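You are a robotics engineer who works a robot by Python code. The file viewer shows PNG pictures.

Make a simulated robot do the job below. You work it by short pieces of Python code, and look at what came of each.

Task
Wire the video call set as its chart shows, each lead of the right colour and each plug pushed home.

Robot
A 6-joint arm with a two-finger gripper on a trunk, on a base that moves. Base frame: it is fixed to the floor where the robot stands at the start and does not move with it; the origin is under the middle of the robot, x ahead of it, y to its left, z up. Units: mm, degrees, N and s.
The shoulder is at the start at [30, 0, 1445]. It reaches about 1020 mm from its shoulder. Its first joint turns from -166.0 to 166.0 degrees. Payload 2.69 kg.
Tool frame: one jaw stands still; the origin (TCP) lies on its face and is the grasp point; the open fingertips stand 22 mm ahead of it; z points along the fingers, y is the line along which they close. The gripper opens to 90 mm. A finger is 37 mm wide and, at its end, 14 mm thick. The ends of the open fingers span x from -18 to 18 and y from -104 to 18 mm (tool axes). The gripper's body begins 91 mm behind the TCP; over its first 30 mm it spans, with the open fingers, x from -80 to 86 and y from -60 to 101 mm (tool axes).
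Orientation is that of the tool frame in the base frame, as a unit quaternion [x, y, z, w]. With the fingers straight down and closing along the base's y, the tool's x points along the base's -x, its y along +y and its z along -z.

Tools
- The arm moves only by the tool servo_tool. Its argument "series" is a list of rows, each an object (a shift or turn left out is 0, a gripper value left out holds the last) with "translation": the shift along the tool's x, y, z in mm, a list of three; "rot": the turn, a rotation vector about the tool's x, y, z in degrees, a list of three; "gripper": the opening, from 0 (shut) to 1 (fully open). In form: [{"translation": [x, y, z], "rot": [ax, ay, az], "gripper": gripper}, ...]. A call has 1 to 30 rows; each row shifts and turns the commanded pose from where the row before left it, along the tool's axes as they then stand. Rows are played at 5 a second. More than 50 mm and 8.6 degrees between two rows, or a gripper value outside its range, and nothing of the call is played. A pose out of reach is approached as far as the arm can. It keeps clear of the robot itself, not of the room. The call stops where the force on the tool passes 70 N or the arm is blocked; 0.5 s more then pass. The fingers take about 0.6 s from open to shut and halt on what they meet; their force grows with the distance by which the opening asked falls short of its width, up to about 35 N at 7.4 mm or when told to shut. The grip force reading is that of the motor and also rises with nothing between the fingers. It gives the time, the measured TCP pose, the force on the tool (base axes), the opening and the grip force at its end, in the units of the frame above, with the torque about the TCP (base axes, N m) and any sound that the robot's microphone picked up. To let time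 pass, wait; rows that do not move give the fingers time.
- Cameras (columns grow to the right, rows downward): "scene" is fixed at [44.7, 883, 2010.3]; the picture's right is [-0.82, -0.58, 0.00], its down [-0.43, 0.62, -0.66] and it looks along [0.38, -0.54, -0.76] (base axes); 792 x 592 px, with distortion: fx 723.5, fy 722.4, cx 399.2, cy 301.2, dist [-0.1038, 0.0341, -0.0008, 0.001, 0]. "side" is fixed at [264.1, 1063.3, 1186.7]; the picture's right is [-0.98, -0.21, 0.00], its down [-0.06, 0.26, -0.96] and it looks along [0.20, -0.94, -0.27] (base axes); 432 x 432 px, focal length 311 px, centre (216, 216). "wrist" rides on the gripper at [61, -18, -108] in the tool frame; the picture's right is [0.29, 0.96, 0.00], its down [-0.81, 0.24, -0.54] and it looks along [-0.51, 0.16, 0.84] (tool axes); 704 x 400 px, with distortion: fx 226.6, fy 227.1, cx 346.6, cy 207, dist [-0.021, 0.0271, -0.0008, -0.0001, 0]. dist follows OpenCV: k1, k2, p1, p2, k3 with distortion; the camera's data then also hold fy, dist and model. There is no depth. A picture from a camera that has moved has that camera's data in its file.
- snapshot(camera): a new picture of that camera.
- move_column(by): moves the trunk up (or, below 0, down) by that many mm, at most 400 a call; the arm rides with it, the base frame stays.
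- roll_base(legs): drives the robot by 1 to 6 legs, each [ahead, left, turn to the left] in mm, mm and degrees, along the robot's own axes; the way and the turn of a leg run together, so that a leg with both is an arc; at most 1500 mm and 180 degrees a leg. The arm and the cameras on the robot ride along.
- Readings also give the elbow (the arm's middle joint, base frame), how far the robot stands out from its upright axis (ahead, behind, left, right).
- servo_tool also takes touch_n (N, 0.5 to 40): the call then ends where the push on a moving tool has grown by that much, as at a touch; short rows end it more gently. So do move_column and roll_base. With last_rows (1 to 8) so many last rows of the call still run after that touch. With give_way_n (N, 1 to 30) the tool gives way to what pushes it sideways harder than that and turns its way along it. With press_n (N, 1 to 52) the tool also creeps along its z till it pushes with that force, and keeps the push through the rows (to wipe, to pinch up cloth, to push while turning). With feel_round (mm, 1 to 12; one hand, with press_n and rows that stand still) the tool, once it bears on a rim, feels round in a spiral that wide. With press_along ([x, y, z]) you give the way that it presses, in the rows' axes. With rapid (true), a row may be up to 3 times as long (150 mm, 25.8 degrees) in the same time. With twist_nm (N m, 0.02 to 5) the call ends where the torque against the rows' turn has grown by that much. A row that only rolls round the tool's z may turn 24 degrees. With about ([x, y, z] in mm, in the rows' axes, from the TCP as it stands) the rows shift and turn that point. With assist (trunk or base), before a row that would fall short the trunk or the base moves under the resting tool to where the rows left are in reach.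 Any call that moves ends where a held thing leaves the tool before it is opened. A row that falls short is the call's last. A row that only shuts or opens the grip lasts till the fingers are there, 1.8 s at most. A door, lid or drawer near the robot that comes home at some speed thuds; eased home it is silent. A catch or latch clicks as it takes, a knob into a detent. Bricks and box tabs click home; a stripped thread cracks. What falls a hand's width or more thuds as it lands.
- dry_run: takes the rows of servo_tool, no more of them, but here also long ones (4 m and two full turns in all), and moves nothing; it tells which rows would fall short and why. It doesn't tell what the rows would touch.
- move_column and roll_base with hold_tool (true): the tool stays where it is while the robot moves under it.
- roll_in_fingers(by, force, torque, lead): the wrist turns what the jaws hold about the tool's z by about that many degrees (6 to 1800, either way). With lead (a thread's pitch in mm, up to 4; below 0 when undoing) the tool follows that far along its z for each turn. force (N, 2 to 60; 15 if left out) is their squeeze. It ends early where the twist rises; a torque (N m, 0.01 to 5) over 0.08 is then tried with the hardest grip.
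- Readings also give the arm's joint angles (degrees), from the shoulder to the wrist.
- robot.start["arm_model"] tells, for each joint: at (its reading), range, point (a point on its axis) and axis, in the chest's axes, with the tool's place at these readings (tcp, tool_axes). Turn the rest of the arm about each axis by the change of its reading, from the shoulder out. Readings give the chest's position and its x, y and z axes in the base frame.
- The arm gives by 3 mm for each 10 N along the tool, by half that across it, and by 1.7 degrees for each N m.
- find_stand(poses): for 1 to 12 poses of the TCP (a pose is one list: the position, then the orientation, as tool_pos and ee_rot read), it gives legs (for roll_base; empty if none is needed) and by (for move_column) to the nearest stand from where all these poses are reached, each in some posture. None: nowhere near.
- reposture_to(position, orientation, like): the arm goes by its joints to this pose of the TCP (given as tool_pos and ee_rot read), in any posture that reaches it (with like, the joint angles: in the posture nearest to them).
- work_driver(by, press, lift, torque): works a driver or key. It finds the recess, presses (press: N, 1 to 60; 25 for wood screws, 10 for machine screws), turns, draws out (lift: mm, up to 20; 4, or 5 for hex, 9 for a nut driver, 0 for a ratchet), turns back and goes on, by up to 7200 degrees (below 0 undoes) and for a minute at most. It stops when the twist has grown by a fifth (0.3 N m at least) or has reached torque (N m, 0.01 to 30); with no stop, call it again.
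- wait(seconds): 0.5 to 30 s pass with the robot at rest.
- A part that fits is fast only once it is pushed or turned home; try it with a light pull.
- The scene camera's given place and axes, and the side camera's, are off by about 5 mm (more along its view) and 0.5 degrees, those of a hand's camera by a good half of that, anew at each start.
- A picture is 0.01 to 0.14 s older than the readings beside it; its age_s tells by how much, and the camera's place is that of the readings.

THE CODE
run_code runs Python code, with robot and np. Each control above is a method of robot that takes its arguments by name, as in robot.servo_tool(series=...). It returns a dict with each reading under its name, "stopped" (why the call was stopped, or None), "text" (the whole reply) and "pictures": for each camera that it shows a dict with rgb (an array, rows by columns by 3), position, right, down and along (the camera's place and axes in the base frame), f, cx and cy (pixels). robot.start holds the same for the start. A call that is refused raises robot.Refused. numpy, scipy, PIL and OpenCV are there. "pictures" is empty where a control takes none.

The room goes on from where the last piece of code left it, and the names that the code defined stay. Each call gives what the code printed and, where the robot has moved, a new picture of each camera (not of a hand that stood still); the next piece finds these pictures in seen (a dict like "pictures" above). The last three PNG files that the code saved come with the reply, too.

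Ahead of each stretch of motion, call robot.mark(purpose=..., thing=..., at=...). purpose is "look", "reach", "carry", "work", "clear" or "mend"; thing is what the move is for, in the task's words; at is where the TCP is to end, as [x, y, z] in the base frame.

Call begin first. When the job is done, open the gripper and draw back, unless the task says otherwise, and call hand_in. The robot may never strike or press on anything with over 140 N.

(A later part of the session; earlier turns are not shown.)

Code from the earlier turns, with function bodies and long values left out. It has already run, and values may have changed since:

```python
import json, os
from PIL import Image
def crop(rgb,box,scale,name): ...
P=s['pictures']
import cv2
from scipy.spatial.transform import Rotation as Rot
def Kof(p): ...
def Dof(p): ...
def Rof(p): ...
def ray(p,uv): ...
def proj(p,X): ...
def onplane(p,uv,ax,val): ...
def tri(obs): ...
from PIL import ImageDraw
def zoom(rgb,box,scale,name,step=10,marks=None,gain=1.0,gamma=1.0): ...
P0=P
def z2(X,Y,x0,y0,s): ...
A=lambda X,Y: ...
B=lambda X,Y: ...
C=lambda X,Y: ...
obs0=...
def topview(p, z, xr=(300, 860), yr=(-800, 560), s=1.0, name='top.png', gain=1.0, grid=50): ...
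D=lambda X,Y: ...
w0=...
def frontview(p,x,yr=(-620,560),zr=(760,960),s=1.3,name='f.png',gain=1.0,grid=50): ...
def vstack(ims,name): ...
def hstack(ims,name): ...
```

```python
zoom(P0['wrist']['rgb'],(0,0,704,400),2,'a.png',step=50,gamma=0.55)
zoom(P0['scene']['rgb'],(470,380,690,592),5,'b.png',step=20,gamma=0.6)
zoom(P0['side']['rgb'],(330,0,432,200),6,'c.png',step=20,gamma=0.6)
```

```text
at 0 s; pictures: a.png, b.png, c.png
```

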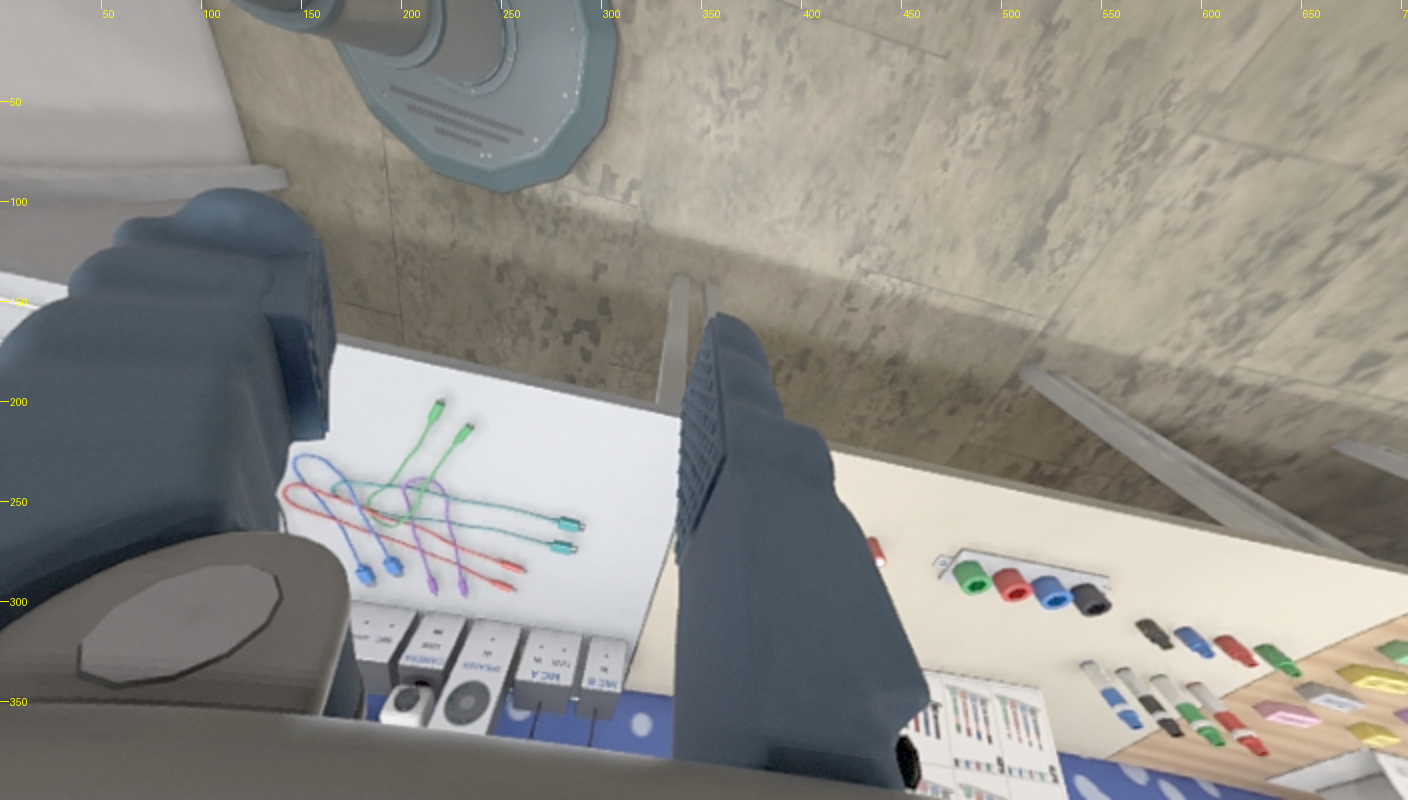

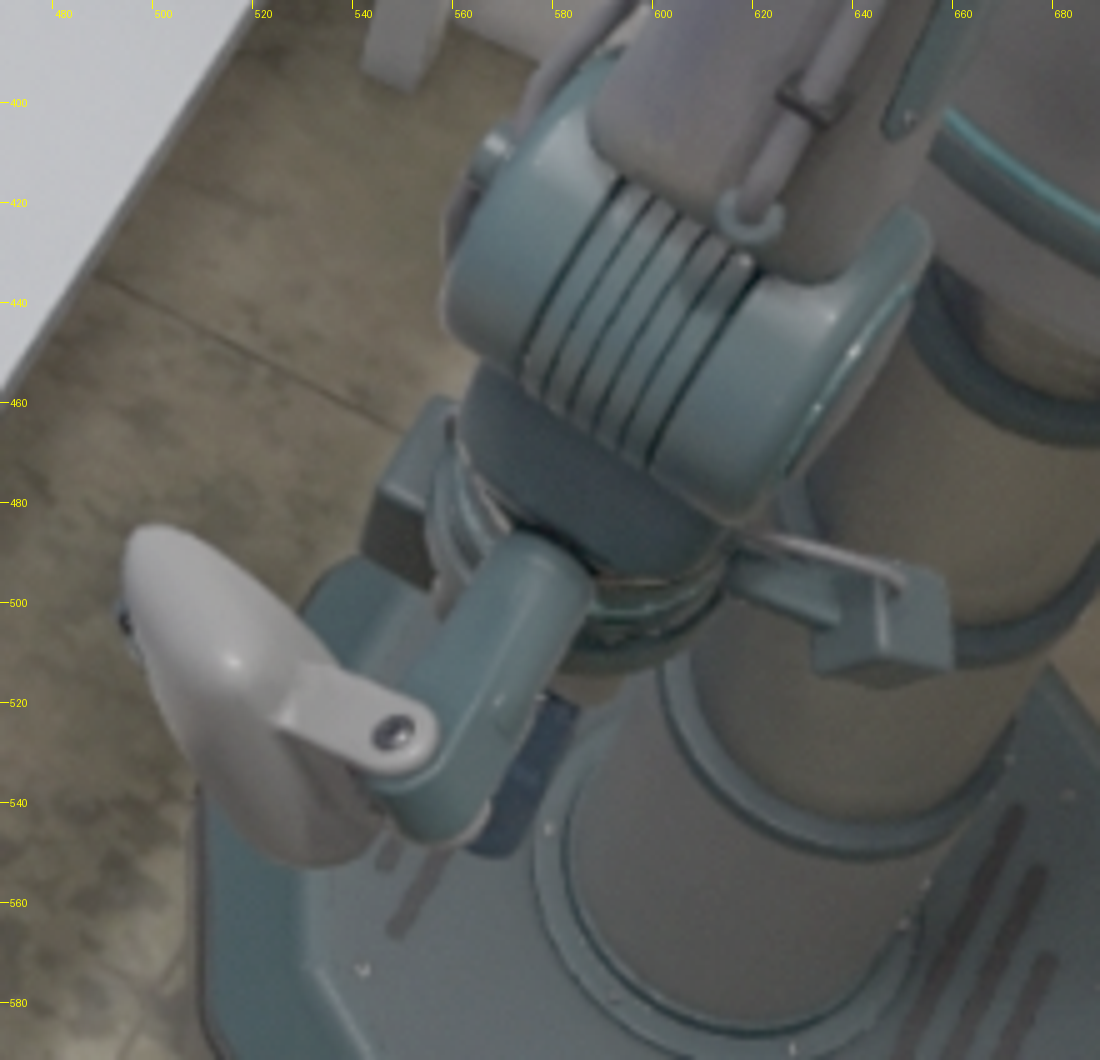

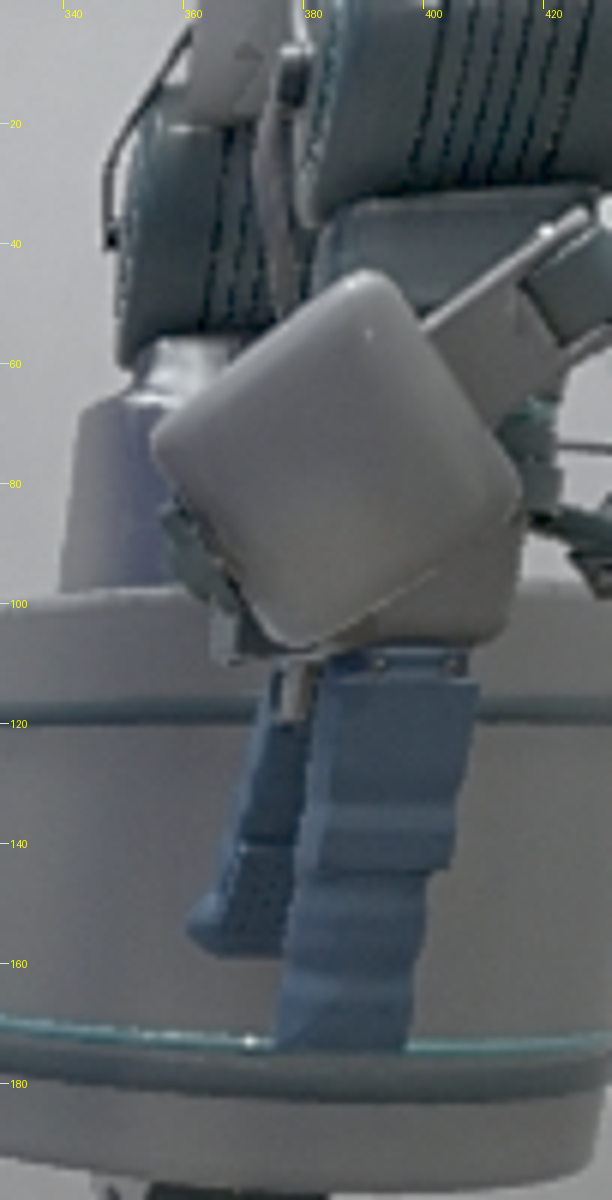

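```python
def Rtool(r): return Rot.from_quat(r['ee_rot']).as_matrix()
def totool(r,X): return (np.array(X)-np.array(r['tool_pos']))@Rtool(r)
r0=robot.start
E=lambda X,Y:z2(X,Y,330,0,6)
for n,(pt,yy) in {'g_left':(E(152,435),90),'g_top':(E(367,270),90),'g_right':(E(520,490),90),'g_bot':(E(295,648),90),'fix_tipL':(E(276,1048),10),'fix_tipR':(E(408,1050),10),'fix_midL':(E(300,870),20),'fix_midR':(E(450,868),20),'fix_topL':(E(318,680),30),'fix_topR':(E(478,685),30),'body':(E(515,640),30),'mov_tipL':(E(186,930),-95),'mov_tipL2':(E(215,957),-95),'cam':(E(590,590),-18),'cam2':(E(560,545),-18)}.items():
    X=onplane(P0['side'],np.array(pt),1,456.5+yy); print(n,totool(r0,X))
def toolcam(p,r):
    q=dict(p); R=Rtool(r)
    q['position']=totool(r,p['position']); 
    for k in ('right','down','along'): q[k]=np.array(p[k])@R
    return q
wt=toolcam(P0['wrist'],r0); print({k:v for k,v in wt.items() if k!='rgb'})
F=lambda X,Y:z2(X,Y,0,0,2)
for n,pt in {'tip':F(717,314),'tip_out':F(750,330),'o2':F(783,417),'o3':F(822,432),'o4':F(835,490),'o5':F(928,695),'pad':F(724,462),'pad2':F(680,545),'in':F(674,758),'mv':F(230,189),'mv2':F(310,253),'mv3':F(325,437),'mv4':F(290,440),'piv':F(180,625)}.items():
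    print(n,onplane(wt,np.array(pt),0,18), onplane(wt,np.array(pt),1,0))
print(proj(wt,[[0,0,0],[18,0,22],[-18,0,22],[-18,0,0],[18,0,0],[-35,-5,17]]))
zoom(P0['scene']['rgb'],(320,10,500,260),5,'a.png',step=20,gamma=0.6)
zoom(P0['side']['rgb'],(100,100,280,240),7,'b.png',step=20,gamma=0.6)
zoom(P0['wrist']['rgb'],(300,130,480,330),6,'c.png',step=20,gamma=0.45)
```

```text
g_left [ -87.98   89.73 -132.72]
g_top [ -45.44   89.67 -166.12]
g_right [  -6.29   89.76 -118.13]
g_bot [-50.16  89.83 -83.99]
fix_tipL [-20.8   10.05  22.88]
fix_tipR [14.6  10.04 22.44]
fix_midL [-23.56  19.94 -28.67]
fix_midR [ 14.79  19.94 -29.57]
fix_topL [-28.21  29.84 -79.23]
fix_topR [ 11.28  29.84 -77.54]
body [ 18.45  29.82 -88.77]
mov_tipL [-26.34 -95.01  -3.33]
mov_tipL2 [-15.98 -94.99   5.66]
cam [  52.12  -18.21 -104.8 ]
cam2 [  42.58  -18.23 -116.89]
{'position': array([  61.4 ,  -19.51, -106.96]), 'right': array([ 0.29,  0.96, -0.  ]), 'down': array([-0.81,  0.24, -0.53]), 'along': array([-0.51,  0.15,  0.85]), 'f': 226.6, 'cx': 346.6, 'cy': 207.0, 'fy': 227.1, 'dist': array([-0.02,  0.03, -0.  , -0.  ,  0.  ]), 'model': 'radial', 'age_s': 0.093}
tip [18.    0.76 24.93] [19.64  0.   19.95]
tip_out [18.   10.76 19.32] [ 33.42   0.   -25.56]
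o2 [ 18.   12.9 -27.3] [ 35.27   0.   -59.  ]
o3 [ 18.    21.3  -29.31] [ 40.65   0.   -69.84]
o4 [ 18.    18.9  -47.96] [ 39.35   0.   -76.99]
o5 [ 18.    20.65 -81.15] [ 40.31   0.   -94.42]
pad [ 18.    -1.3  -47.53] [ 14.91   0.   -43.3 ]
pad2 [ 18.    -8.37 -67.09] [-14.57   0.   -37.17]
in [ 18.    -8.27 -90.21] [-13.91   0.   -77.9 ]
mv [  18.   -118.86   11.4 ] [  69.92    0.   -130.21]
mv2 [ 18.   -88.47 -10.77] [  73.68    0.   -134.18]
mv3 [ 18.   -53.52 -61.72] [  86.3     0.   -132.92]
mv4 [ 18.   -56.15 -63.4 ] [  84.51    0.   -130.16]
piv [ 18.   -48.42 -85.04] [  90.69    0.   -121.76]
[[348.41 202.04]
 [356.99 157.86]
 [340.39 207.13]
 [339.55 227.07]
 [358.69 173.03]
 [326.53 229.23]]
at 0 s; pictures: a.png, b.png, c.png
```

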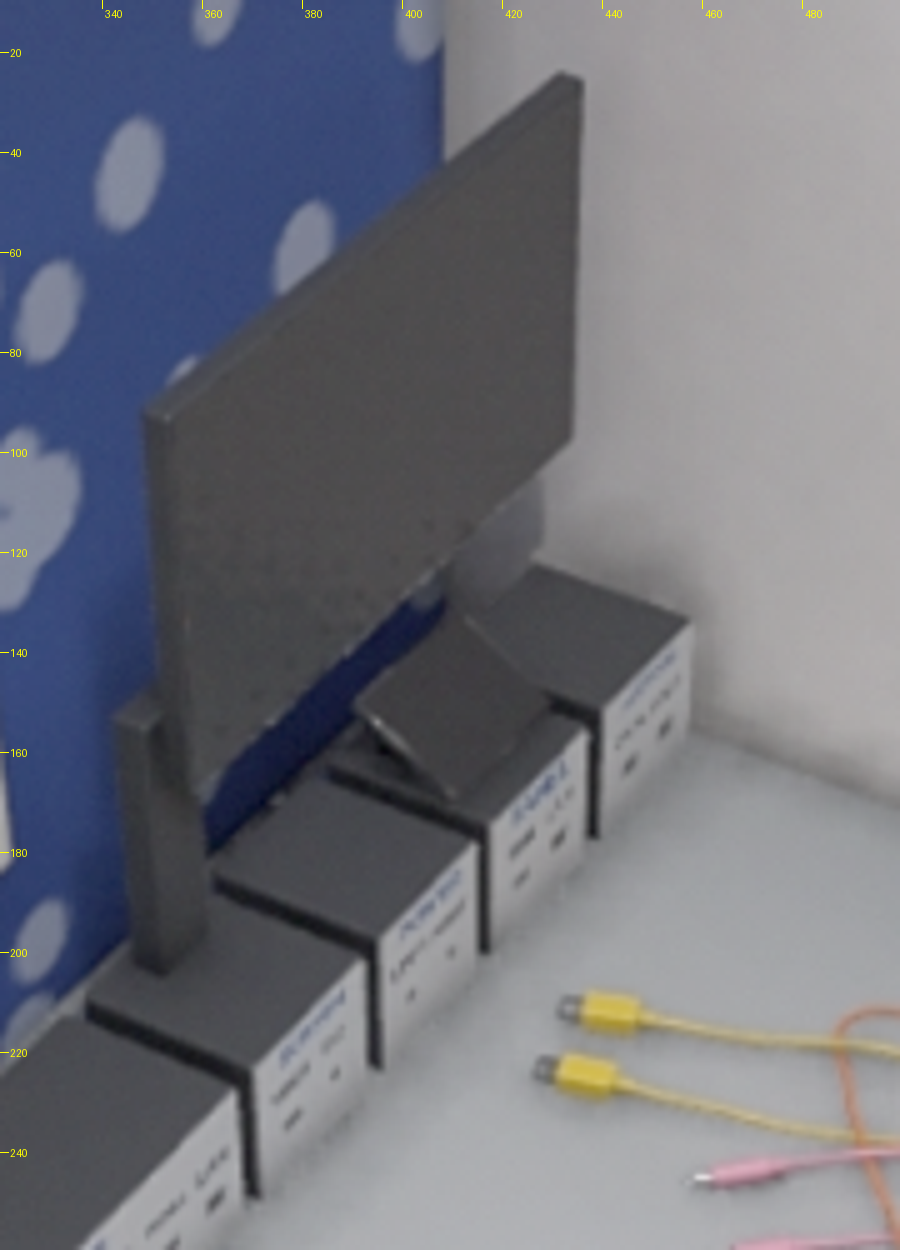

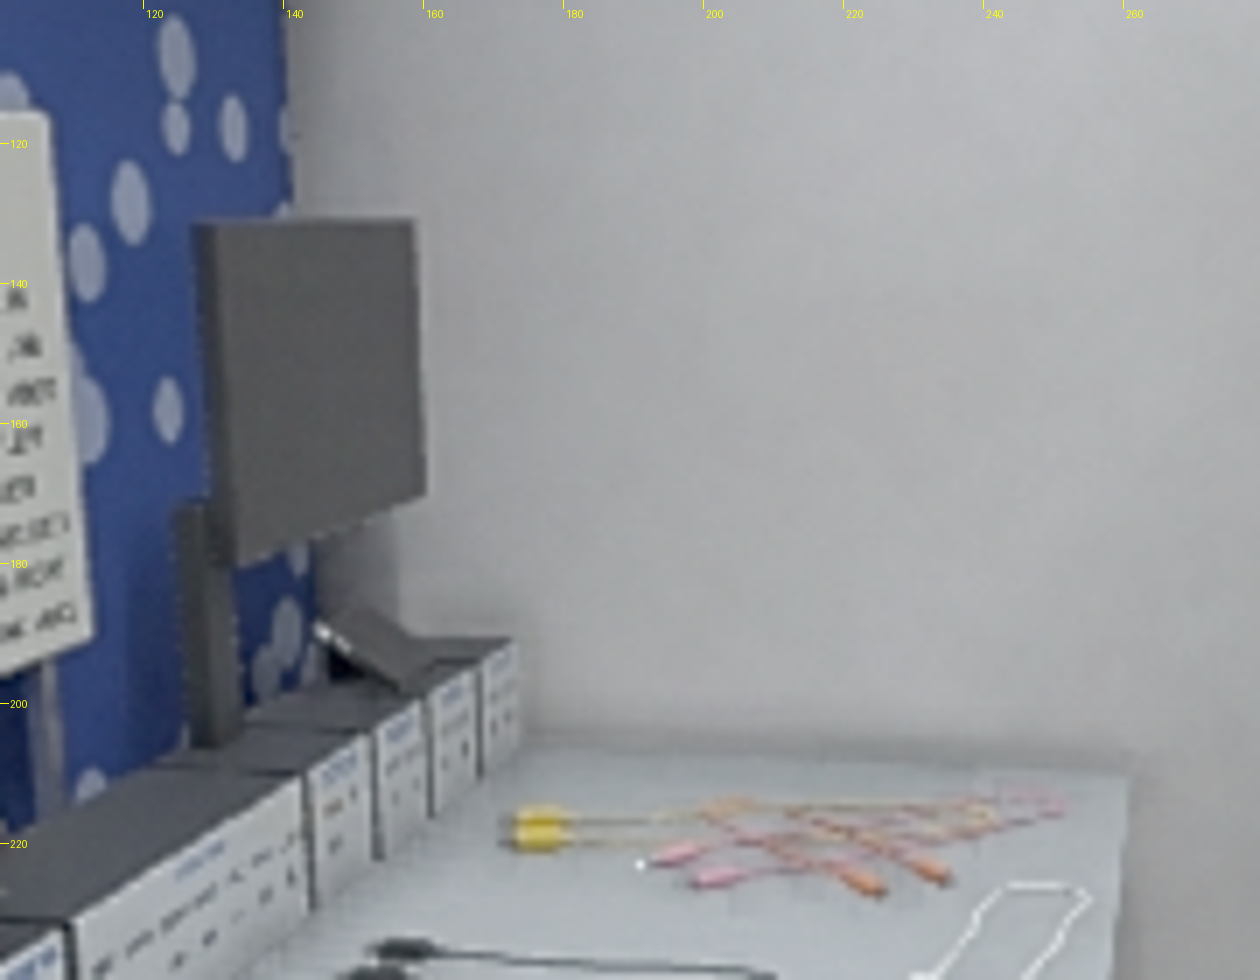

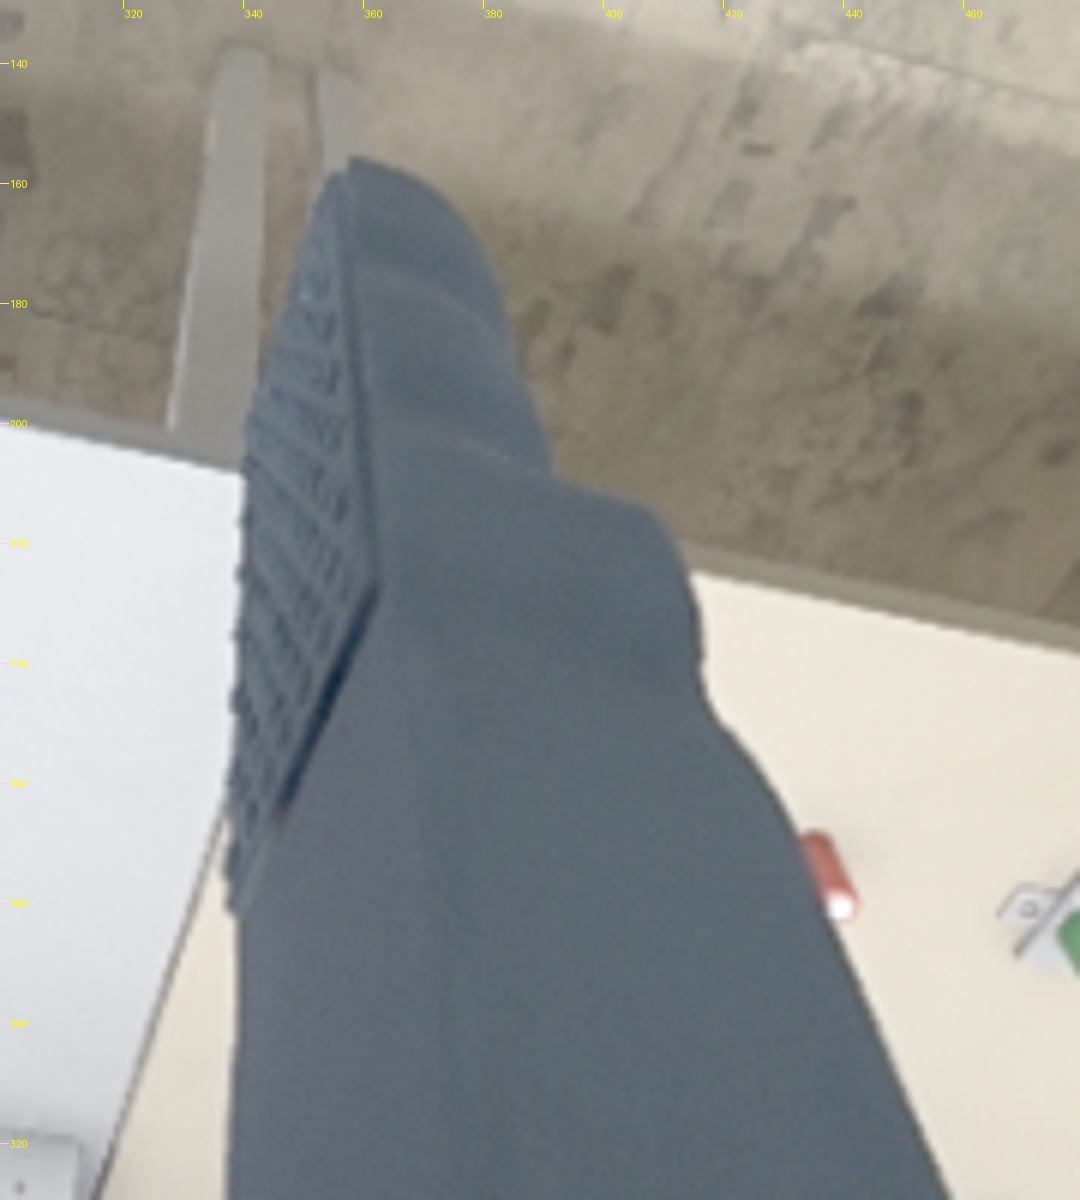

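```python
G=lambda X,Y:z2(X,Y,320,10,5); H=lambda X,Y:z2(X,Y,100,100,7)
for n,(a,b) in {'scr_tl':(G(166,420),H(216,224)),'scr_tr':(G(583,82),H(415,219)),'scr_br':(G(573,438),H(427,495)),'scr_bl':(G(192,795),H(236,565)),'net_tr':(G(690,622),H(514,640)),'scrbox_bl':(G(258,1197),H(314,910)),'pow_bl':(G(382,1068),H(382,858))}.items():
    print(n,*tri([(P0['scene'],np.array(a)),(P0['side'],np.array(b))]))
print('table corner',*tri([(P0['scene'],np.array([621,218.])),(P0['side'],np.array([260.5,210.5]))]))
print('spk top',*tri([(P0['scene'],np.array([235.5,329.5])),(P0['side'],np.array([76.6,219.3]))]))
print('mics',tri([(P0['scene'],np.array([165.3,362.5])),(P0['side'],np.array([24,218.]))]),tri([(P0['scene'],np.array([199.5,329.5])),(P0['side'],np.array([51.5,208.5]))]))
print('chart',tri([(P0['scene'],np.array([150,190.])),(P0['side'],np.array([18,109.]))]),tri([(P0['scene'],np.array([189,303.])),(P0['side'],np.array([35,220.5]))]))
for uv in [(311,185),(317,103),(370,197),(352,203),(338,255),(330,300),(268,385)]:
    print(uv,onplane(P0['side'],np.array(uv,float),1,0))
am=robot.start['arm_model']
def fk(q,chest=(0.6,3.8,1444.1),hd=0):
    T=np.eye(4); pts=[]
    for i in range(7):
        a=np.array(am['axis'][i],float); p=np.array(am['point'][i],float)
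        pts.append(T[:3,:3]@p+T[:3,3])
        if np.linalg.norm(a)<.5: continue
        R=Rot.from_rotvec(a/np.linalg.norm(a)*np.radians(q[i]-am['at'][i])).as_matrix()
        M=np.eye(4);M[:3,:3]=R;M[:3,3]=p-R@p; T=T@M
    Rc=Rot.from_euler('z',hd,degrees=True).as_matrix()@np.array([[1.0, 0.0, -0.0007], [0.0, 1.0, -0.0027], [0.0007, 0.0027, 1.0]]).T
    return Rc@(T[:3,:3]@am['tcp']+T[:3,3])+chest, Rc@T[:3,:3]@np.array(am['tool_axes']).T, np.array(pts)@Rc.T+chest
from scipy.optimize import least_squares
def ik(p,R,chest,q0=None,hd=0):
    idx=[0,1,3,4,5,6]; rg=np.array(am['range'])[idx]
    if q0 is None:
        az=np.degrees(np.arctan2(p[1]-chest[1],p[0]-chest[0]-29))-hd; yaw=np.degrees(np.arctan2(-R[1,0],-R[0,0]))-hd
        q0=np.array([-az,70,0,70,0,40,np.clip((az-yaw+180)%360-180,-170,170)])
    def f(x):
        q=np.zeros(7);q[idx]=x; a,b,_=fk(q,chest,hd); return np.r_[a-p,200*Rot.from_matrix(b@R.T).as_rotvec()]
    s=least_squares(f,np.clip(np.array(q0,float)[idx],rg[:,0]+.01,rg[:,1]-.01),bounds=(rg[:,0],rg[:,1])); q=np.zeros(7);q[idx]=s.x
    return q,np.linalg.norm(s.fun)
def Rg(yaw,tilt,roll=0):
    # plug direction = yaw (deg, from base +x); fingers lean toward it by tilt
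    return (Rot.from_euler('z',yaw,degrees=True)*Rot.from_euler('x',roll,degrees=True)*Rot.from_euler('y',180-tilt,degrees=True)).as_matrix()
print(Rg(0,20))
tg={'micB':([770,518,828],2.5,10),'cam':([785,243,828],2.5,22),'hub':([792,50,828],2.5,10),'voice':([815,-455,828],2.5,10),'white':([388,-20,802],90,10),'green':([390,225,802],160,10),'teal':([525,400,802],90,10),'orange':([470,-240,802],135,10)}
for ch in [(0,0,1300),(100,0,1300),(150,0,1300),(100,150,1300),(100,150,1444),(150,-150,1300),(100,-150,1300)]:
    print(ch)
    for n,(p,y,t) in tg.items():
        q,e=ik(np.array(p,float),Rg(y,t),ch); print('  ',n,q,round(e,1))
```

```text
scr_tl [ 861.87 -110.86 1180.59] [array([-0.3, -0.1]), array([0.2, 0. ])]
scr_tr [ 876.72 -443.26 1182.1 ] [array([-0.7, -0.3]), array([0.4, 0.1])]
scr_br [ 878.59 -448.38  986.17] [array([-1. , -0.5]), array([0.5, 0.2])]
scr_bl [ 861.88 -111.28  986.46] [array([-1.4, -0.5]), array([0.8, 0.2])]
net_tr [ 828.24 -488.23  872.11] [array([-1.6, -0.7]), array([0.8, 0.2])]
scrbox_bl [811.05 -81.44 786.24] [array([-1.7, -0.7]), array([1. , 0.3])]
pow_bl [ 813.82 -188.67  787.2 ] [array([-1.4, -0.6]), array([0.9, 0.2])]
table corner [ 366.17 -547.27  774.75] [array([-1.2, -0.8]), array([0.6, 0.2])]
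spk top [782.22 373.28 960.44] [array([-1.8, -0.4]), array([1.4, 0.3])]
mics (array([ 800.48,  519.65, 1003.69]), [array([-1.5, -0.2]), array([1.4, 0.2])]) (array([ 804.72,  431.6 , 1002.93]), [array([-1.3, -0.2]), array([1. , 0.2])])
chart (array([ 911.83,  372.88, 1236.31]), [array([-0.4, -0.1]), array([0.3, 0.1])]) (array([911.34, 372.66, 949.16]), [array([-1.7, -0.3]), array([1.4, 0.2])])
(311, 185) [ 171.44    0.   1011.18]
(317, 103) [ 173.59    0.   1266.94]
(370, 197) [-13.54   0.   978.92]
(352, 203) [ 38.29   0.   956.61]
(338, 255) [ 63.33   0.   771.82]
(330, 300) [ 73.29   0.   596.96]
(268, 385) [275.61   0.   182.69]
[[-0.94  0.    0.34]
 [ 0.    1.    0.  ]
 [-0.34  0.   -0.94]]
(0, 0, 1300)
   micB [-36.36 102.07   0.    11.6   -6.85  42.04  37.12] 85.0
   cam [-20.02  88.53   0.    43.81 -14.22  27.31  29.  ] 0.0
   hub [-4.13 89.55  0.   38.92 -0.42 41.54  1.92] 0.0
   voice [ 31.05 102.07   0.    11.6    6.8   42.04 -36.78] 84.8
   white [   8.3    68.33    0.    116.88   73.39    9.02 -172.  ] 23.7
   green [ -28.25   69.17    0.    107.57   37.08   12.41 -168.62] 0.0
   teal [-36.17  77.63   0.    74.53  20.79  23.27 -72.64] 0.0
   orange [  29.43   72.44    0.     91.55    6.16   25.78 -170.21] 0.0
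(100, 0, 1300)
   micB [-40.82 102.     0.    11.6   -7.35  52.42  41.73] 30.9
   cam [-23.2   76.24   0.    75.24 -44.47  10.9   63.25] 0.0
   hub [-4.79 75.12  0.   74.81 -1.15 20.08  3.33] 0.0
   voice [ 35.   102.01   0.    11.6    7.21  53.11 -40.85] 27.0
   white [  10.22   69.39    0.    124.52   70.87    7.32 -172.  ] 54.6
   green [ -37.26   68.43    0.    117.05   49.05    7.59 -172.  ] 20.8
   teal [-42.47  72.29   0.    92.14  40.22  11.44 -86.74] 0.0
   orange [  34.97   69.2     0.    107.25    2.22   13.47 -172.  ] 4.4
(150, 0, 1300)
   micB [-43.39 102.09   0.    11.6   -7.64  57.61  44.41] 6.4
   cam [-25.17  72.71   0.    86.09 -84.84   8.34 105.96] 0.0
   hub [-5.2  71.14  0.   86.75 -2.22 12.13  4.83] 0.0
   voice [ 37.29 102.13   0.    11.6    7.47  58.69 -43.25] 0.4
   white [  12.05   70.79    0.    127.63   68.73    6.41 -172.  ] 70.4
   green [ -42.99   68.61    0.    120.34   54.53    6.68 -172.  ] 32.8
   teal [ -46.34   70.65    0.     99.11   66.74    7.5  -109.79] 0.0
   orange [  38.9    68.55    0.    113.91   -1.84    7.43 -172.  ] 4.6
(100, 150, 1300)
   micB [-31.67  85.47   0.    48.41  -7.96  37.65  35.12] 0.0
   cam [ -9.31  72.93   0.    85.36 -93.29   2.56  99.61] 0.0
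   hub [  8.95  75.64   0.    73.37   5.46  21.28 -16.37] 0.0
   voice [ 42.73 102.     0.    11.6    8.65  42.11 -49.25] 92.0
   white [  35.97   68.66    0.    120.7    45.6     5.53 -172.  ] 30.7
   green [ -12.2    69.96    0.    129.55  -25.94  -12.22 -122.76] 0.0
   teal [ -28.23   69.07    0.    108.31  103.64    9.06 -165.21] 0.0
   orange [ 49.31  73.3    0.    88.35   3.09  28.18 172.  ] 8.6
(100, 150, 1444)
   micB [-31.62 113.38   0.    11.6   -6.75  43.96  33.4 ] 13.0
   cam [ -9.31  93.03   0.    65.89  73.13  -2.66 -66.79] 0.0
   hub [  8.95  96.45   0.    51.76   5.27  22.07 -16.17] 0.0
   voice [ 42.48 111.57   0.    11.6   10.11  28.45 -51.19] 135.4
   white [  35.8    89.8     0.    100.88   45.67    5.11 -172.  ] 34.4
   green [ -12.2    90.75    0.    110.41  -22.99  -13.72 -125.8 ] 0.0
   teal [ -28.17   89.3     0.     89.72  110.26    9.51 -172.  ] 1.7
   orange [ 49.3   93.47   0.    68.63   3.12  27.71 172.  ] 8.5
(150, -150, 1300)
   micB [-50.31 101.96   0.    11.6   -8.92  44.38  51.91] 80.6
   cam [-37.24  79.48   0.    66.27 -38.59  20.01  69.6 ] 0.0
   hub [-19.46  73.58   0.    79.24  -9.51  17.84  25.78] 0.0
   voice [ 26.99  79.82   0.    62.27   9.98  29.56 -37.82] 0.0
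   white [-23.9   74.5    0.   138.83 -14.83 -38.35 -54.05] 0.0
   green [ -55.59   68.93    0.    109.54   67.55   10.49 -171.83] 0.0
   teal [-55.97  77.99   0.    73.48  15.78  20.95 -48.4 ] 0.0
   orange [  16.94   68.77    0.    122.8    19.6     0.32 -172.  ] 19.6
(100, -150, 1300)
   micB [-47.78 102.02   0.    11.6   -8.71  40.17  49.35] 104.0
   cam [-34.73  84.85   0.    52.58 -26.9   26.2   54.77] 0.0
   hub [-18.    78.18   0.    66.5   -6.12  25.8   20.79] 0.0
   voice [ 25.17  86.95   0.    44.91   7.29  39.49 -32.94] 0.0
   white [-19.68  71.39   0.   133.52 -19.27 -29.7  -53.15] 0.0
   green [ -50.58   69.65    0.    104.38   45.71   13.23 -154.64] 0.0
   teal [-52.31  80.93   0.    65.28  13.77  26.51 -49.64] 0.0
   orange [  15.64   68.45    0.    116.74   21.29    5.76 -172.  ] 11.9
at 0 s; pictures: none, as the robot has not moved
```

```python
for ch in [(100,120,1130),(100,-120,1130),(110,100,1100)]:
    print(ch)
    for n,(p,y,t) in tg.items():
        q,e=ik(np.array(p,float),Rg(y,t),ch); print('  ',n,q,round(e,1))
from scipy.spatial.transform import Slerp
from scipy.interpolate import PchipInterpolator
LOG=[]; last=robot.start
def cur(): return np.array(last['tool_pos'],float), Rtool(last)
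def ytr(R):
    e=Rot.from_matrix(R@Rot.from_euler('y',180,degrees=True).as_matrix().T).as_euler('ZXY',degrees=True)
    return np.array([e[0],-e[2],e[1]])   # yaw, tilt, roll
def brief(r):
    print('t',r['clock'],'pos',r['tool_pos'],'ytr',ytr(Rtool(r)),'F',r['wrist_force'],'T',r['wrist_torque'],'w',r['width'],'ff',r['finger_force'],'stop',r['stopped'])
    print('   q',r['joint angles'])
    known=('clock','tool_pos','ee_rot','wrist_force','wrist_torque','width','finger_force','joint angles','elbow','trunk travel','robot x','stands out','chest')
    for l in r['text'].split('\n'):
        if l.strip() and not l.startswith(known): print('   >',l)
def rec(r,show=True):
    global last
    last=r; LOG.append(r)
    if show: brief(r)
    return r
def plan(wps,v=36,w=6.5,start=None,ease=True):
    # wps: list of (pos,(yaw,tilt,roll) or None, opening mm or None); smooth path through them
    p0,R0=cur() if start is None else start
    pts=[np.r_[p0,ytr(R0)]]; gs=[None]
    for wp in wps:
        o=pts[-1][3:] if wp[1] is None else np.r_[wp[1],[0]*(3-len(wp[1]))]
        pts.append(np.r_[wp[0],o]); gs.append(wp[2] if len(wp)>2 else None)
    pts=np.array(pts,float)
    seg=np.maximum(np.maximum(np.linalg.norm(np.diff(pts[:,:3],axis=0),axis=1)/v,np.linalg.norm(np.diff(pts[:,3:],axis=0),axis=1)/w),0.3)
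    s=np.r_[0,np.cumsum(seg)]; f=PchipInterpolator(s,pts)
    ss=np.linspace(0,s[-1],400); Q=f(ss)
    dl=np.maximum(np.linalg.norm(np.diff(Q[:,:3],axis=0),axis=1)/v,np.linalg.norm(np.diff(Q[:,3:],axis=0),axis=1)/w)+1e-9
    l=np.r_[0,np.cumsum(dl)]
    n=int(np.ceil(l[-1]))+(2 if ease else 0)
    wt_=np.ones(n)
    if ease and n>=3:
        wt_[0]=0.5; wt_[-1]=0.3; wt_[-2]=min(wt_[-2],0.75)
    u=np.interp(np.cumsum(wt_)/wt_.sum()*l[-1],l,ss); Q=f(u)
    rows=[];p,R=p0,R0; g=G_cmd[0]
    gi=[i for i,x in enumerate(gs) if x is not None]
    for k,qk in enumerate(Q):
        Rn=Rg(*qk[3:]); row={'translation':(R.T@(qk[:3]-p)).tolist(),'rot':np.degrees(Rot.from_matrix(R.T@Rn).as_rotvec()).tolist()}
        for i in gi:
            if u[k]>s[i-1]+1e-9 and gs[i] is not None and (k==0 or u[k-1]<=s[i-1]+1e-9): row['gripper']=float(gs[i])/90
        rows.append(row); p,R=qk[:3],Rn
    return rows,Q
G_cmd=[90]
def go(wps,v=36,w=6.5,ease=True,show=True,**kw):
    rows,Q=plan(wps,v,w,ease=ease)
    for i in range(0,len(rows),30):
        r=rec(robot.servo_tool(series=rows[i:i+30],**kw),show)
        if r['stopped']: break
    if show: print('   rows',len(rows),'err',np.array(r['tool_pos'])-Q[-1][:3],ytr(Rtool(r))-Q[-1][3:])
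    return r
def check(wps,v=36,w=6.5):
    rows,Q=plan(wps,v,w); q=np.array(last['joint angles']); ch=last['chest position']; hd=last['robot x, y, heading'][2]
    for k,x in enumerate(Q):
        q,e=ik(x[:3],Rg(*x[3:]),ch,q,hd); print(k,x,q,round(e,1))
print(ytr(Rg(30,10,5)),ytr(cur()[1]))
```

```text
(100, 120, 1130)
   micB [-33.7   68.25   0.    56.68  -7.09  46.72  35.69] 0.0
   cam [-12.24  52.82   0.    94.95 -19.16  11.13  27.87] 0.0
   hub [  6.24  55.69   0.    84.92   3.07  29.54 -11.28] 0.0
   voice [ 41.5   89.93   0.    11.6    7.5   60.04 -45.99] 53.8
   white [  33.46   40.47    0.    140.8    48.55    9.45 -172.  ] 8.9
   green [ -18.81   40.54    0.    141.11   30.85    8.91 -172.  ] 8.3
   teal [-31.49  46.04   0.   117.32  37.2   14.18 -94.46] 0.0
   orange [ 47.66  50.45   0.   104.47   4.48  34.85 172.  ] 12.3
(100, -120, 1130)
   micB [-46.71  90.07   0.    11.6   -7.56  57.94  46.24] 63.7
   cam [-32.63  62.56   0.    71.87 -23.35  28.31  49.09] 0.0
   hub [-15.47  57.83   0.    79.97  -4.15  32.52  16.28] 0.0
   voice [ 27.31  69.07   0.    54.88   6.72  47.55 -33.98] 0.0
   white [ -13.66   39.33    0.    145.16   95.41    9.7  -172.  ] 22.7
   green [ -48.15   45.22    0.    120.     27.2    20.66 -137.83] 0.0
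   teal [-50.62  58.31   0.    84.36  12.66  30.18 -49.94] 0.0
   orange [  21.42   42.83    0.    128.9    13.08   17.89 -169.21] 0.0
(110, 100, 1100)
   micB [-35.46  66.03   0.    56.33  -7.14  49.45  37.21] 0.0
   cam [-14.4   49.08   0.    96.81 -19.62  13.29  30.19] 0.0
   hub [ 4.48 51.41  0.   88.37  2.4  30.31 -8.95] 0.0
   voice [ 40.99  87.62   0.    11.6    7.28  65.38 -45.12] 38.4
   white [  31.66   34.51    0.    145.6    50.39   10.04 -172.  ] 5.6
   green [ -21.95   35.      0.    143.57   34.07   11.18 -172.  ] 2.2
   teal [-34.22  42.19   0.   117.8   30.35  16.51 -84.68] 0.0
   orange [ 47.1   45.26   0.   109.59   5.02  34.9  172.  ] 13.1
[30. 10.  5.] [-0.   -0.   -0.11]
at 0 s; pictures: none, as the robot has not moved
```

```python
robot.mark(purpose='reach',thing='purple lead',at=[640,265,1230])
r=rec(robot.roll_base(legs=[[95,120,0]]))
print(r['robot x, y, heading'],r['chest position'])
wps=[([450,480,1200],(3,4,0),60),([640,265,1230],(5,10,0),30)]
check(wps)
```

```text
t 1.8 pos [177.6, 577.7, 1133.8] ytr [ 0.11 -0.11 -0.23] F [0.7, 0.6, 0.2] T [0.02, 0.03, -0.02] w 90.0 ff 0.0 stop None
   q [-83.3, 42.5, 0.0, 119.5, 0.2, 18.1, 83.2]
[92.5, 119.1, 0.0] [94.8, 125.4, 1443.8]
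0 [ 193.73  575.64 1138.15    0.29    0.05   -0.21] [-81.28  42.31   0.   118.89  -0.24  19.01  81.21] 0.0
1 [ 225.81  570.11 1146.74    0.63    0.4    -0.18] [-77.4   41.17   0.   119.09  -1.26  19.83  77.95] 0.0
2 [ 257.58  562.77 1155.13    0.96    0.78   -0.14] [-73.53  40.08   0.   119.22  -2.23  20.62  74.65] 0.0
3 [ 288.97  553.73 1163.26    1.3     1.2    -0.11] [-69.67  39.06   0.   119.26  -3.15  21.37  71.3 ] 0.0
4 [ 319.94  543.08 1171.08    1.62    1.64   -0.08] [-65.81  38.11   0.   119.21  -4.02  22.09  67.9 ] 0.0
5 [ 350.44  530.93 1178.53    1.95    2.12   -0.05] [-61.97  37.27   0.   119.04  -4.81  22.75  64.44] 0.0
6 [ 380.46  517.38 1185.53    2.27    2.63   -0.03] [-58.14  36.54   0.   118.74  -5.53  23.37  60.93] 0.0
7 [ 409.97  502.53 1192.02    2.58    3.18   -0.01] [-54.33  35.93   0.   118.31  -6.18  23.92  57.36] 0.0
8 [ 438.97  486.48 1197.91    2.88    3.76   -0.  ] [-50.55  35.48   0.   117.73  -6.74  24.4   53.75] 0.0
9 [ 467.23  468.97 1203.18    3.18    4.39    0.  ] [-46.8   35.15   0.   117.08  -7.23  24.77  50.1 ] 0.0
10 [ 493.85  448.95 1208.06    3.46    5.03    0.  ] [-43.04  34.81   0.   116.59  -7.62  24.91  46.38] 0.0
11 [ 518.8   426.8  1212.53    3.73    5.7     0.  ] [-39.27  34.47   0.   116.22  -7.88  24.88  42.57] 0.0
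12 [ 542.19  402.93 1216.58    3.97    6.38    0.  ] [-35.49  34.17   0.   115.9   -7.98  24.7   38.62] 0.0
13 [ 564.13  377.65 1220.2     4.2     7.07    0.  ] [-31.7   33.93   0.   115.57  -7.89  24.43  34.51] 0.0
14 [ 584.71  351.19 1223.35    4.42    7.78    0.  ] [-27.91  33.79   0.   115.17  -7.59  24.09  30.23] 0.0
15 [ 604.03  323.75 1226.04    4.62    8.49    0.  ] [-24.12  33.75   0.   114.68  -7.03  23.72  25.75] 0.0
16 [ 622.17  295.47 1228.24    4.81    9.22    0.  ] [-20.35  33.84   0.   114.07  -6.22  23.33  21.05] 0.0
17 [ 635.03  273.78 1229.56    4.95    9.78    0.  ] [-17.53  33.99   0.   113.52  -5.42  23.04  17.39] 0.0
18 [ 640.  265. 1230.    5.   10.    0.] [-16.41  34.07   0.   113.28  -5.05  22.93  15.89] 0.0
at 2 s; pictures: scene, wrist, side
```

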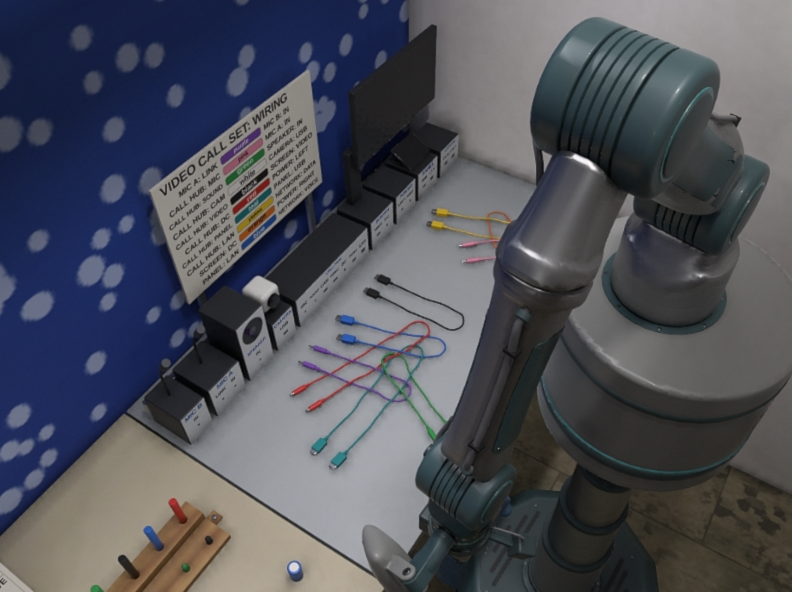

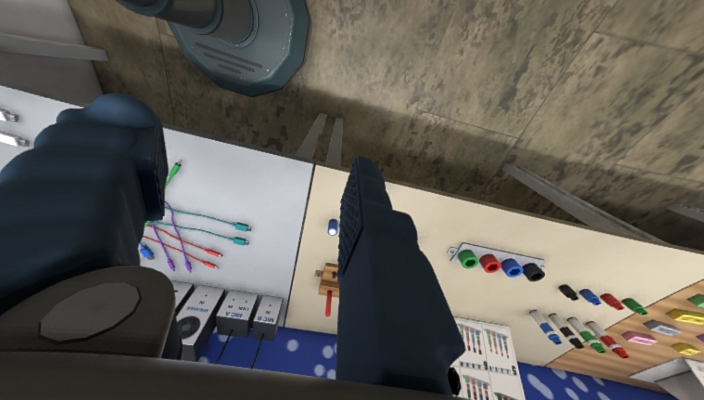

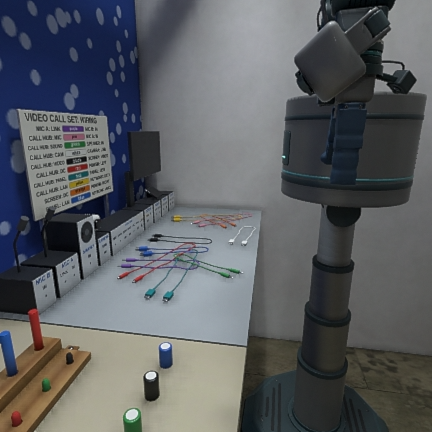

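```python
r=go([([440,470,1200],(3,4,0),40),([600,285,1230],(5,10,0))])
LOG[-1]['tag']='over'
```

```text
t 6.4 pos [597.4, 281.8, 1231.7] ytr [ 4.72 10.11  0.04] F [-1.1, 0.3, -0.2] T [-0.01, -0.01, 0.0] w 40.1 ff 0.0 stop None
   q [-20.0, 30.3, 0.0, 120.4, -7.8, 19.5, 22.5]
   > joints allow a turn about the tool's z of: [150.0, -190.0]
   rows 18 err [-2.6 -3.2  1.7] [-0.28  0.11  0.04]
at 6 s; pictures: scene, wrist, side
```

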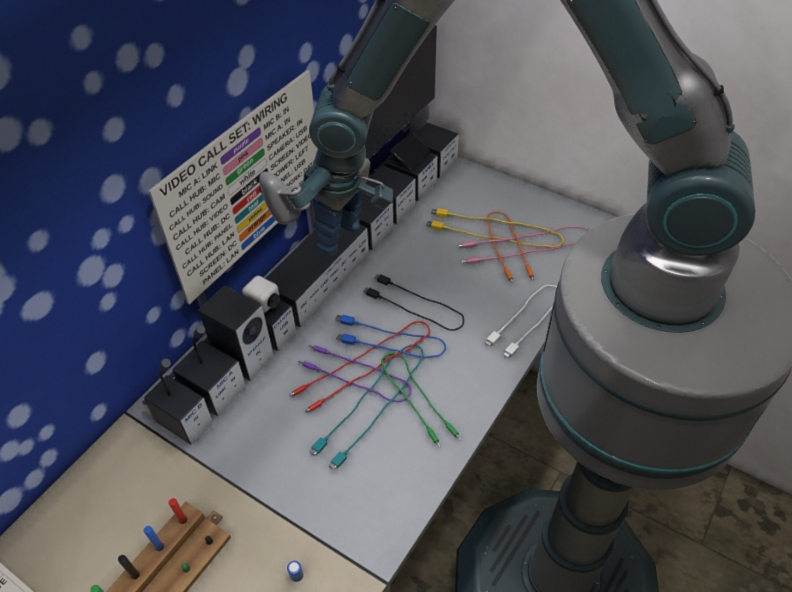

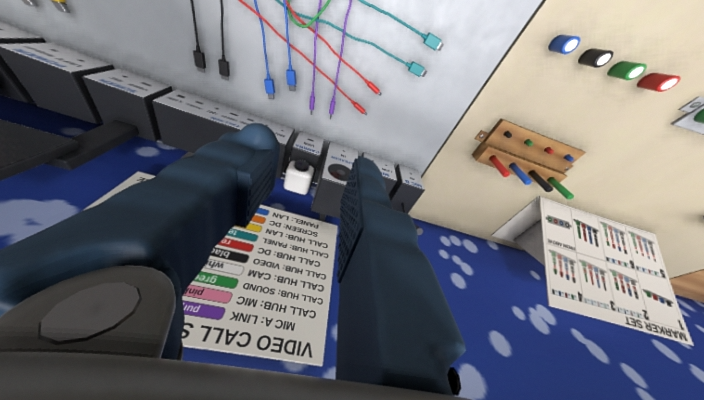

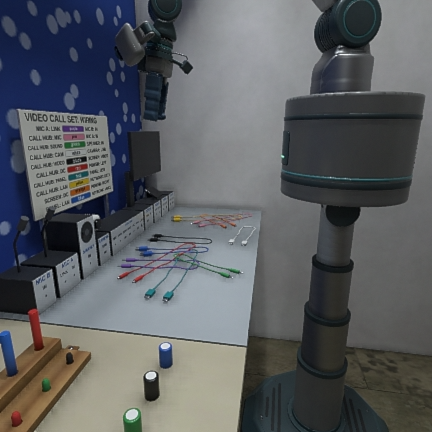

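```python
robot.mark(purpose='reach',thing='purple lead',at=[597,282,900])
r=rec(robot.move_column(by=-330))
print(r['chest position'],r['chest axes'],list(r['pictures']))
VIEWS=[]
def addview(r,p,tag):
    v=dict(p); v['tool_pos']=np.array(r['tool_pos']); v['ee_rot']=r['ee_rot']; v['tag']=tag; v['width']=r['width']; VIEWS.append(v); return v
addview(robot.start,P0['wrist'],'start'); addview(LOG[1],LOG[1]['pictures']['wrist'] if LOG[1]['pictures'] else seen['wrist'],'over')
def snap(cam='wrist',n=1):
    rs=[robot.snapshot(camera=cam) for _ in range(n)]
    p=dict(rs[-1]['pictures'][cam]); p['rgb']=np.mean([x['pictures'][cam]['rgb'] for x in rs],0).round().astype(np.uint8)
    return rs[-1],p
rr,p=snap('wrist',1); print(rr.keys()); print(rr['text'])
```

```text
t 11.0 pos [596.8, 282.0, 902.2] ytr [ 4.72 10.11  0.04] F [-0.4, 0.0, -0.5] T [0.0, 0.03, -0.01] w 40.1 ff 0.0 stop None
   q [-20.0, 30.5, 0.0, 120.3, -7.9, 19.4, 22.6]
[97.4, 121.4, 1115.0] [[1.0, 0.0017, -0.0028], [-0.0017, 1.0, -0.0009], [0.0028, 0.0009, 1.0]] []
dict_keys(['stopped', 'text', 'taken', 'pictures'])
taken
at 11 s; pictures: scene, wrist, side
```

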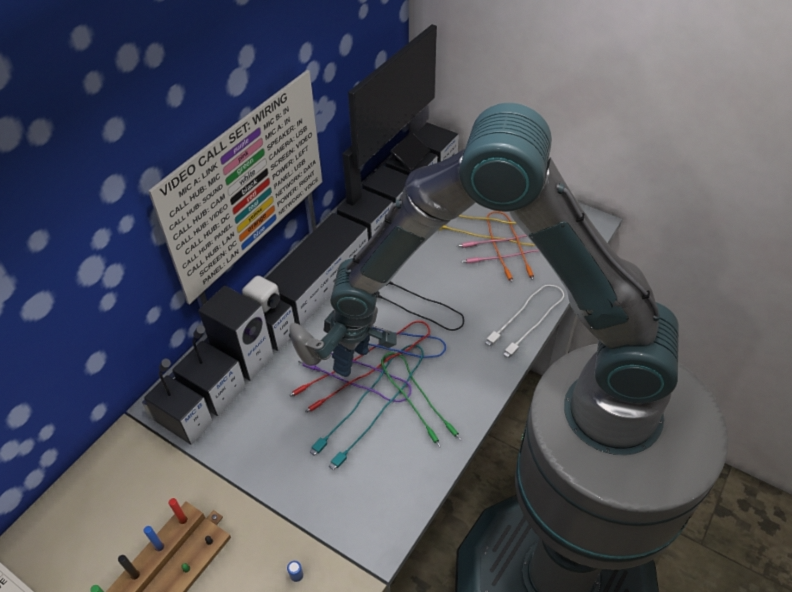

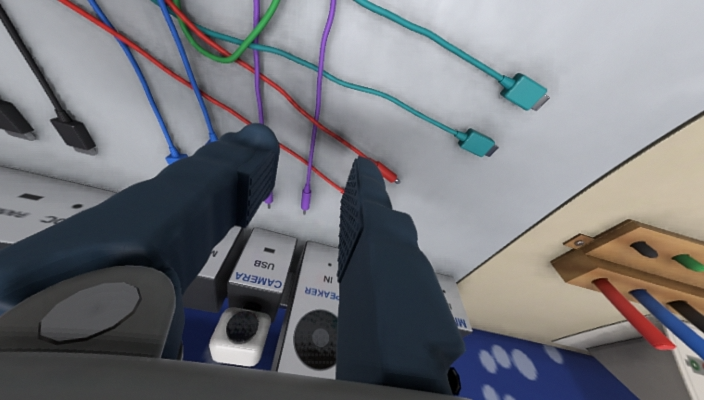

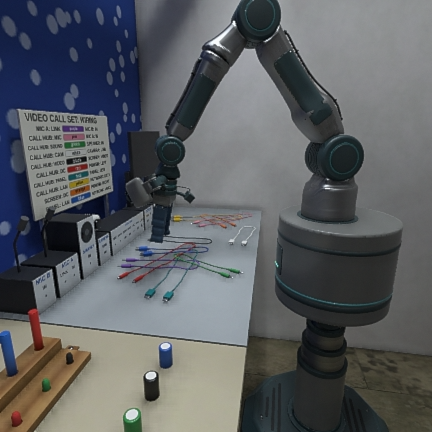

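```python
print(list(LOG[1]['pictures']))
rr,p=snap('wrist',6); v2=addview(last,p,'low')
print(toolcam(p,last)['position'],Rof(toolcam(p,last)))
zoom(p['rgb'],(60,0,360,220),4.5,'a.png',step=20)
zoom(p['rgb'],(340,0,580,220),5,'b.png',step=20)
topview(p,785,xr=(500,800),yr=(-40,460),s=2.8,name='c.png')
```

```text
[]
[  60.45  -18.65 -106.48] [[ 0.29 -0.81 -0.51]
 [ 0.96  0.24  0.15]
 [ 0.   -0.54  0.84]]
at 11 s; pictures: a.png, b.png, c.png
```

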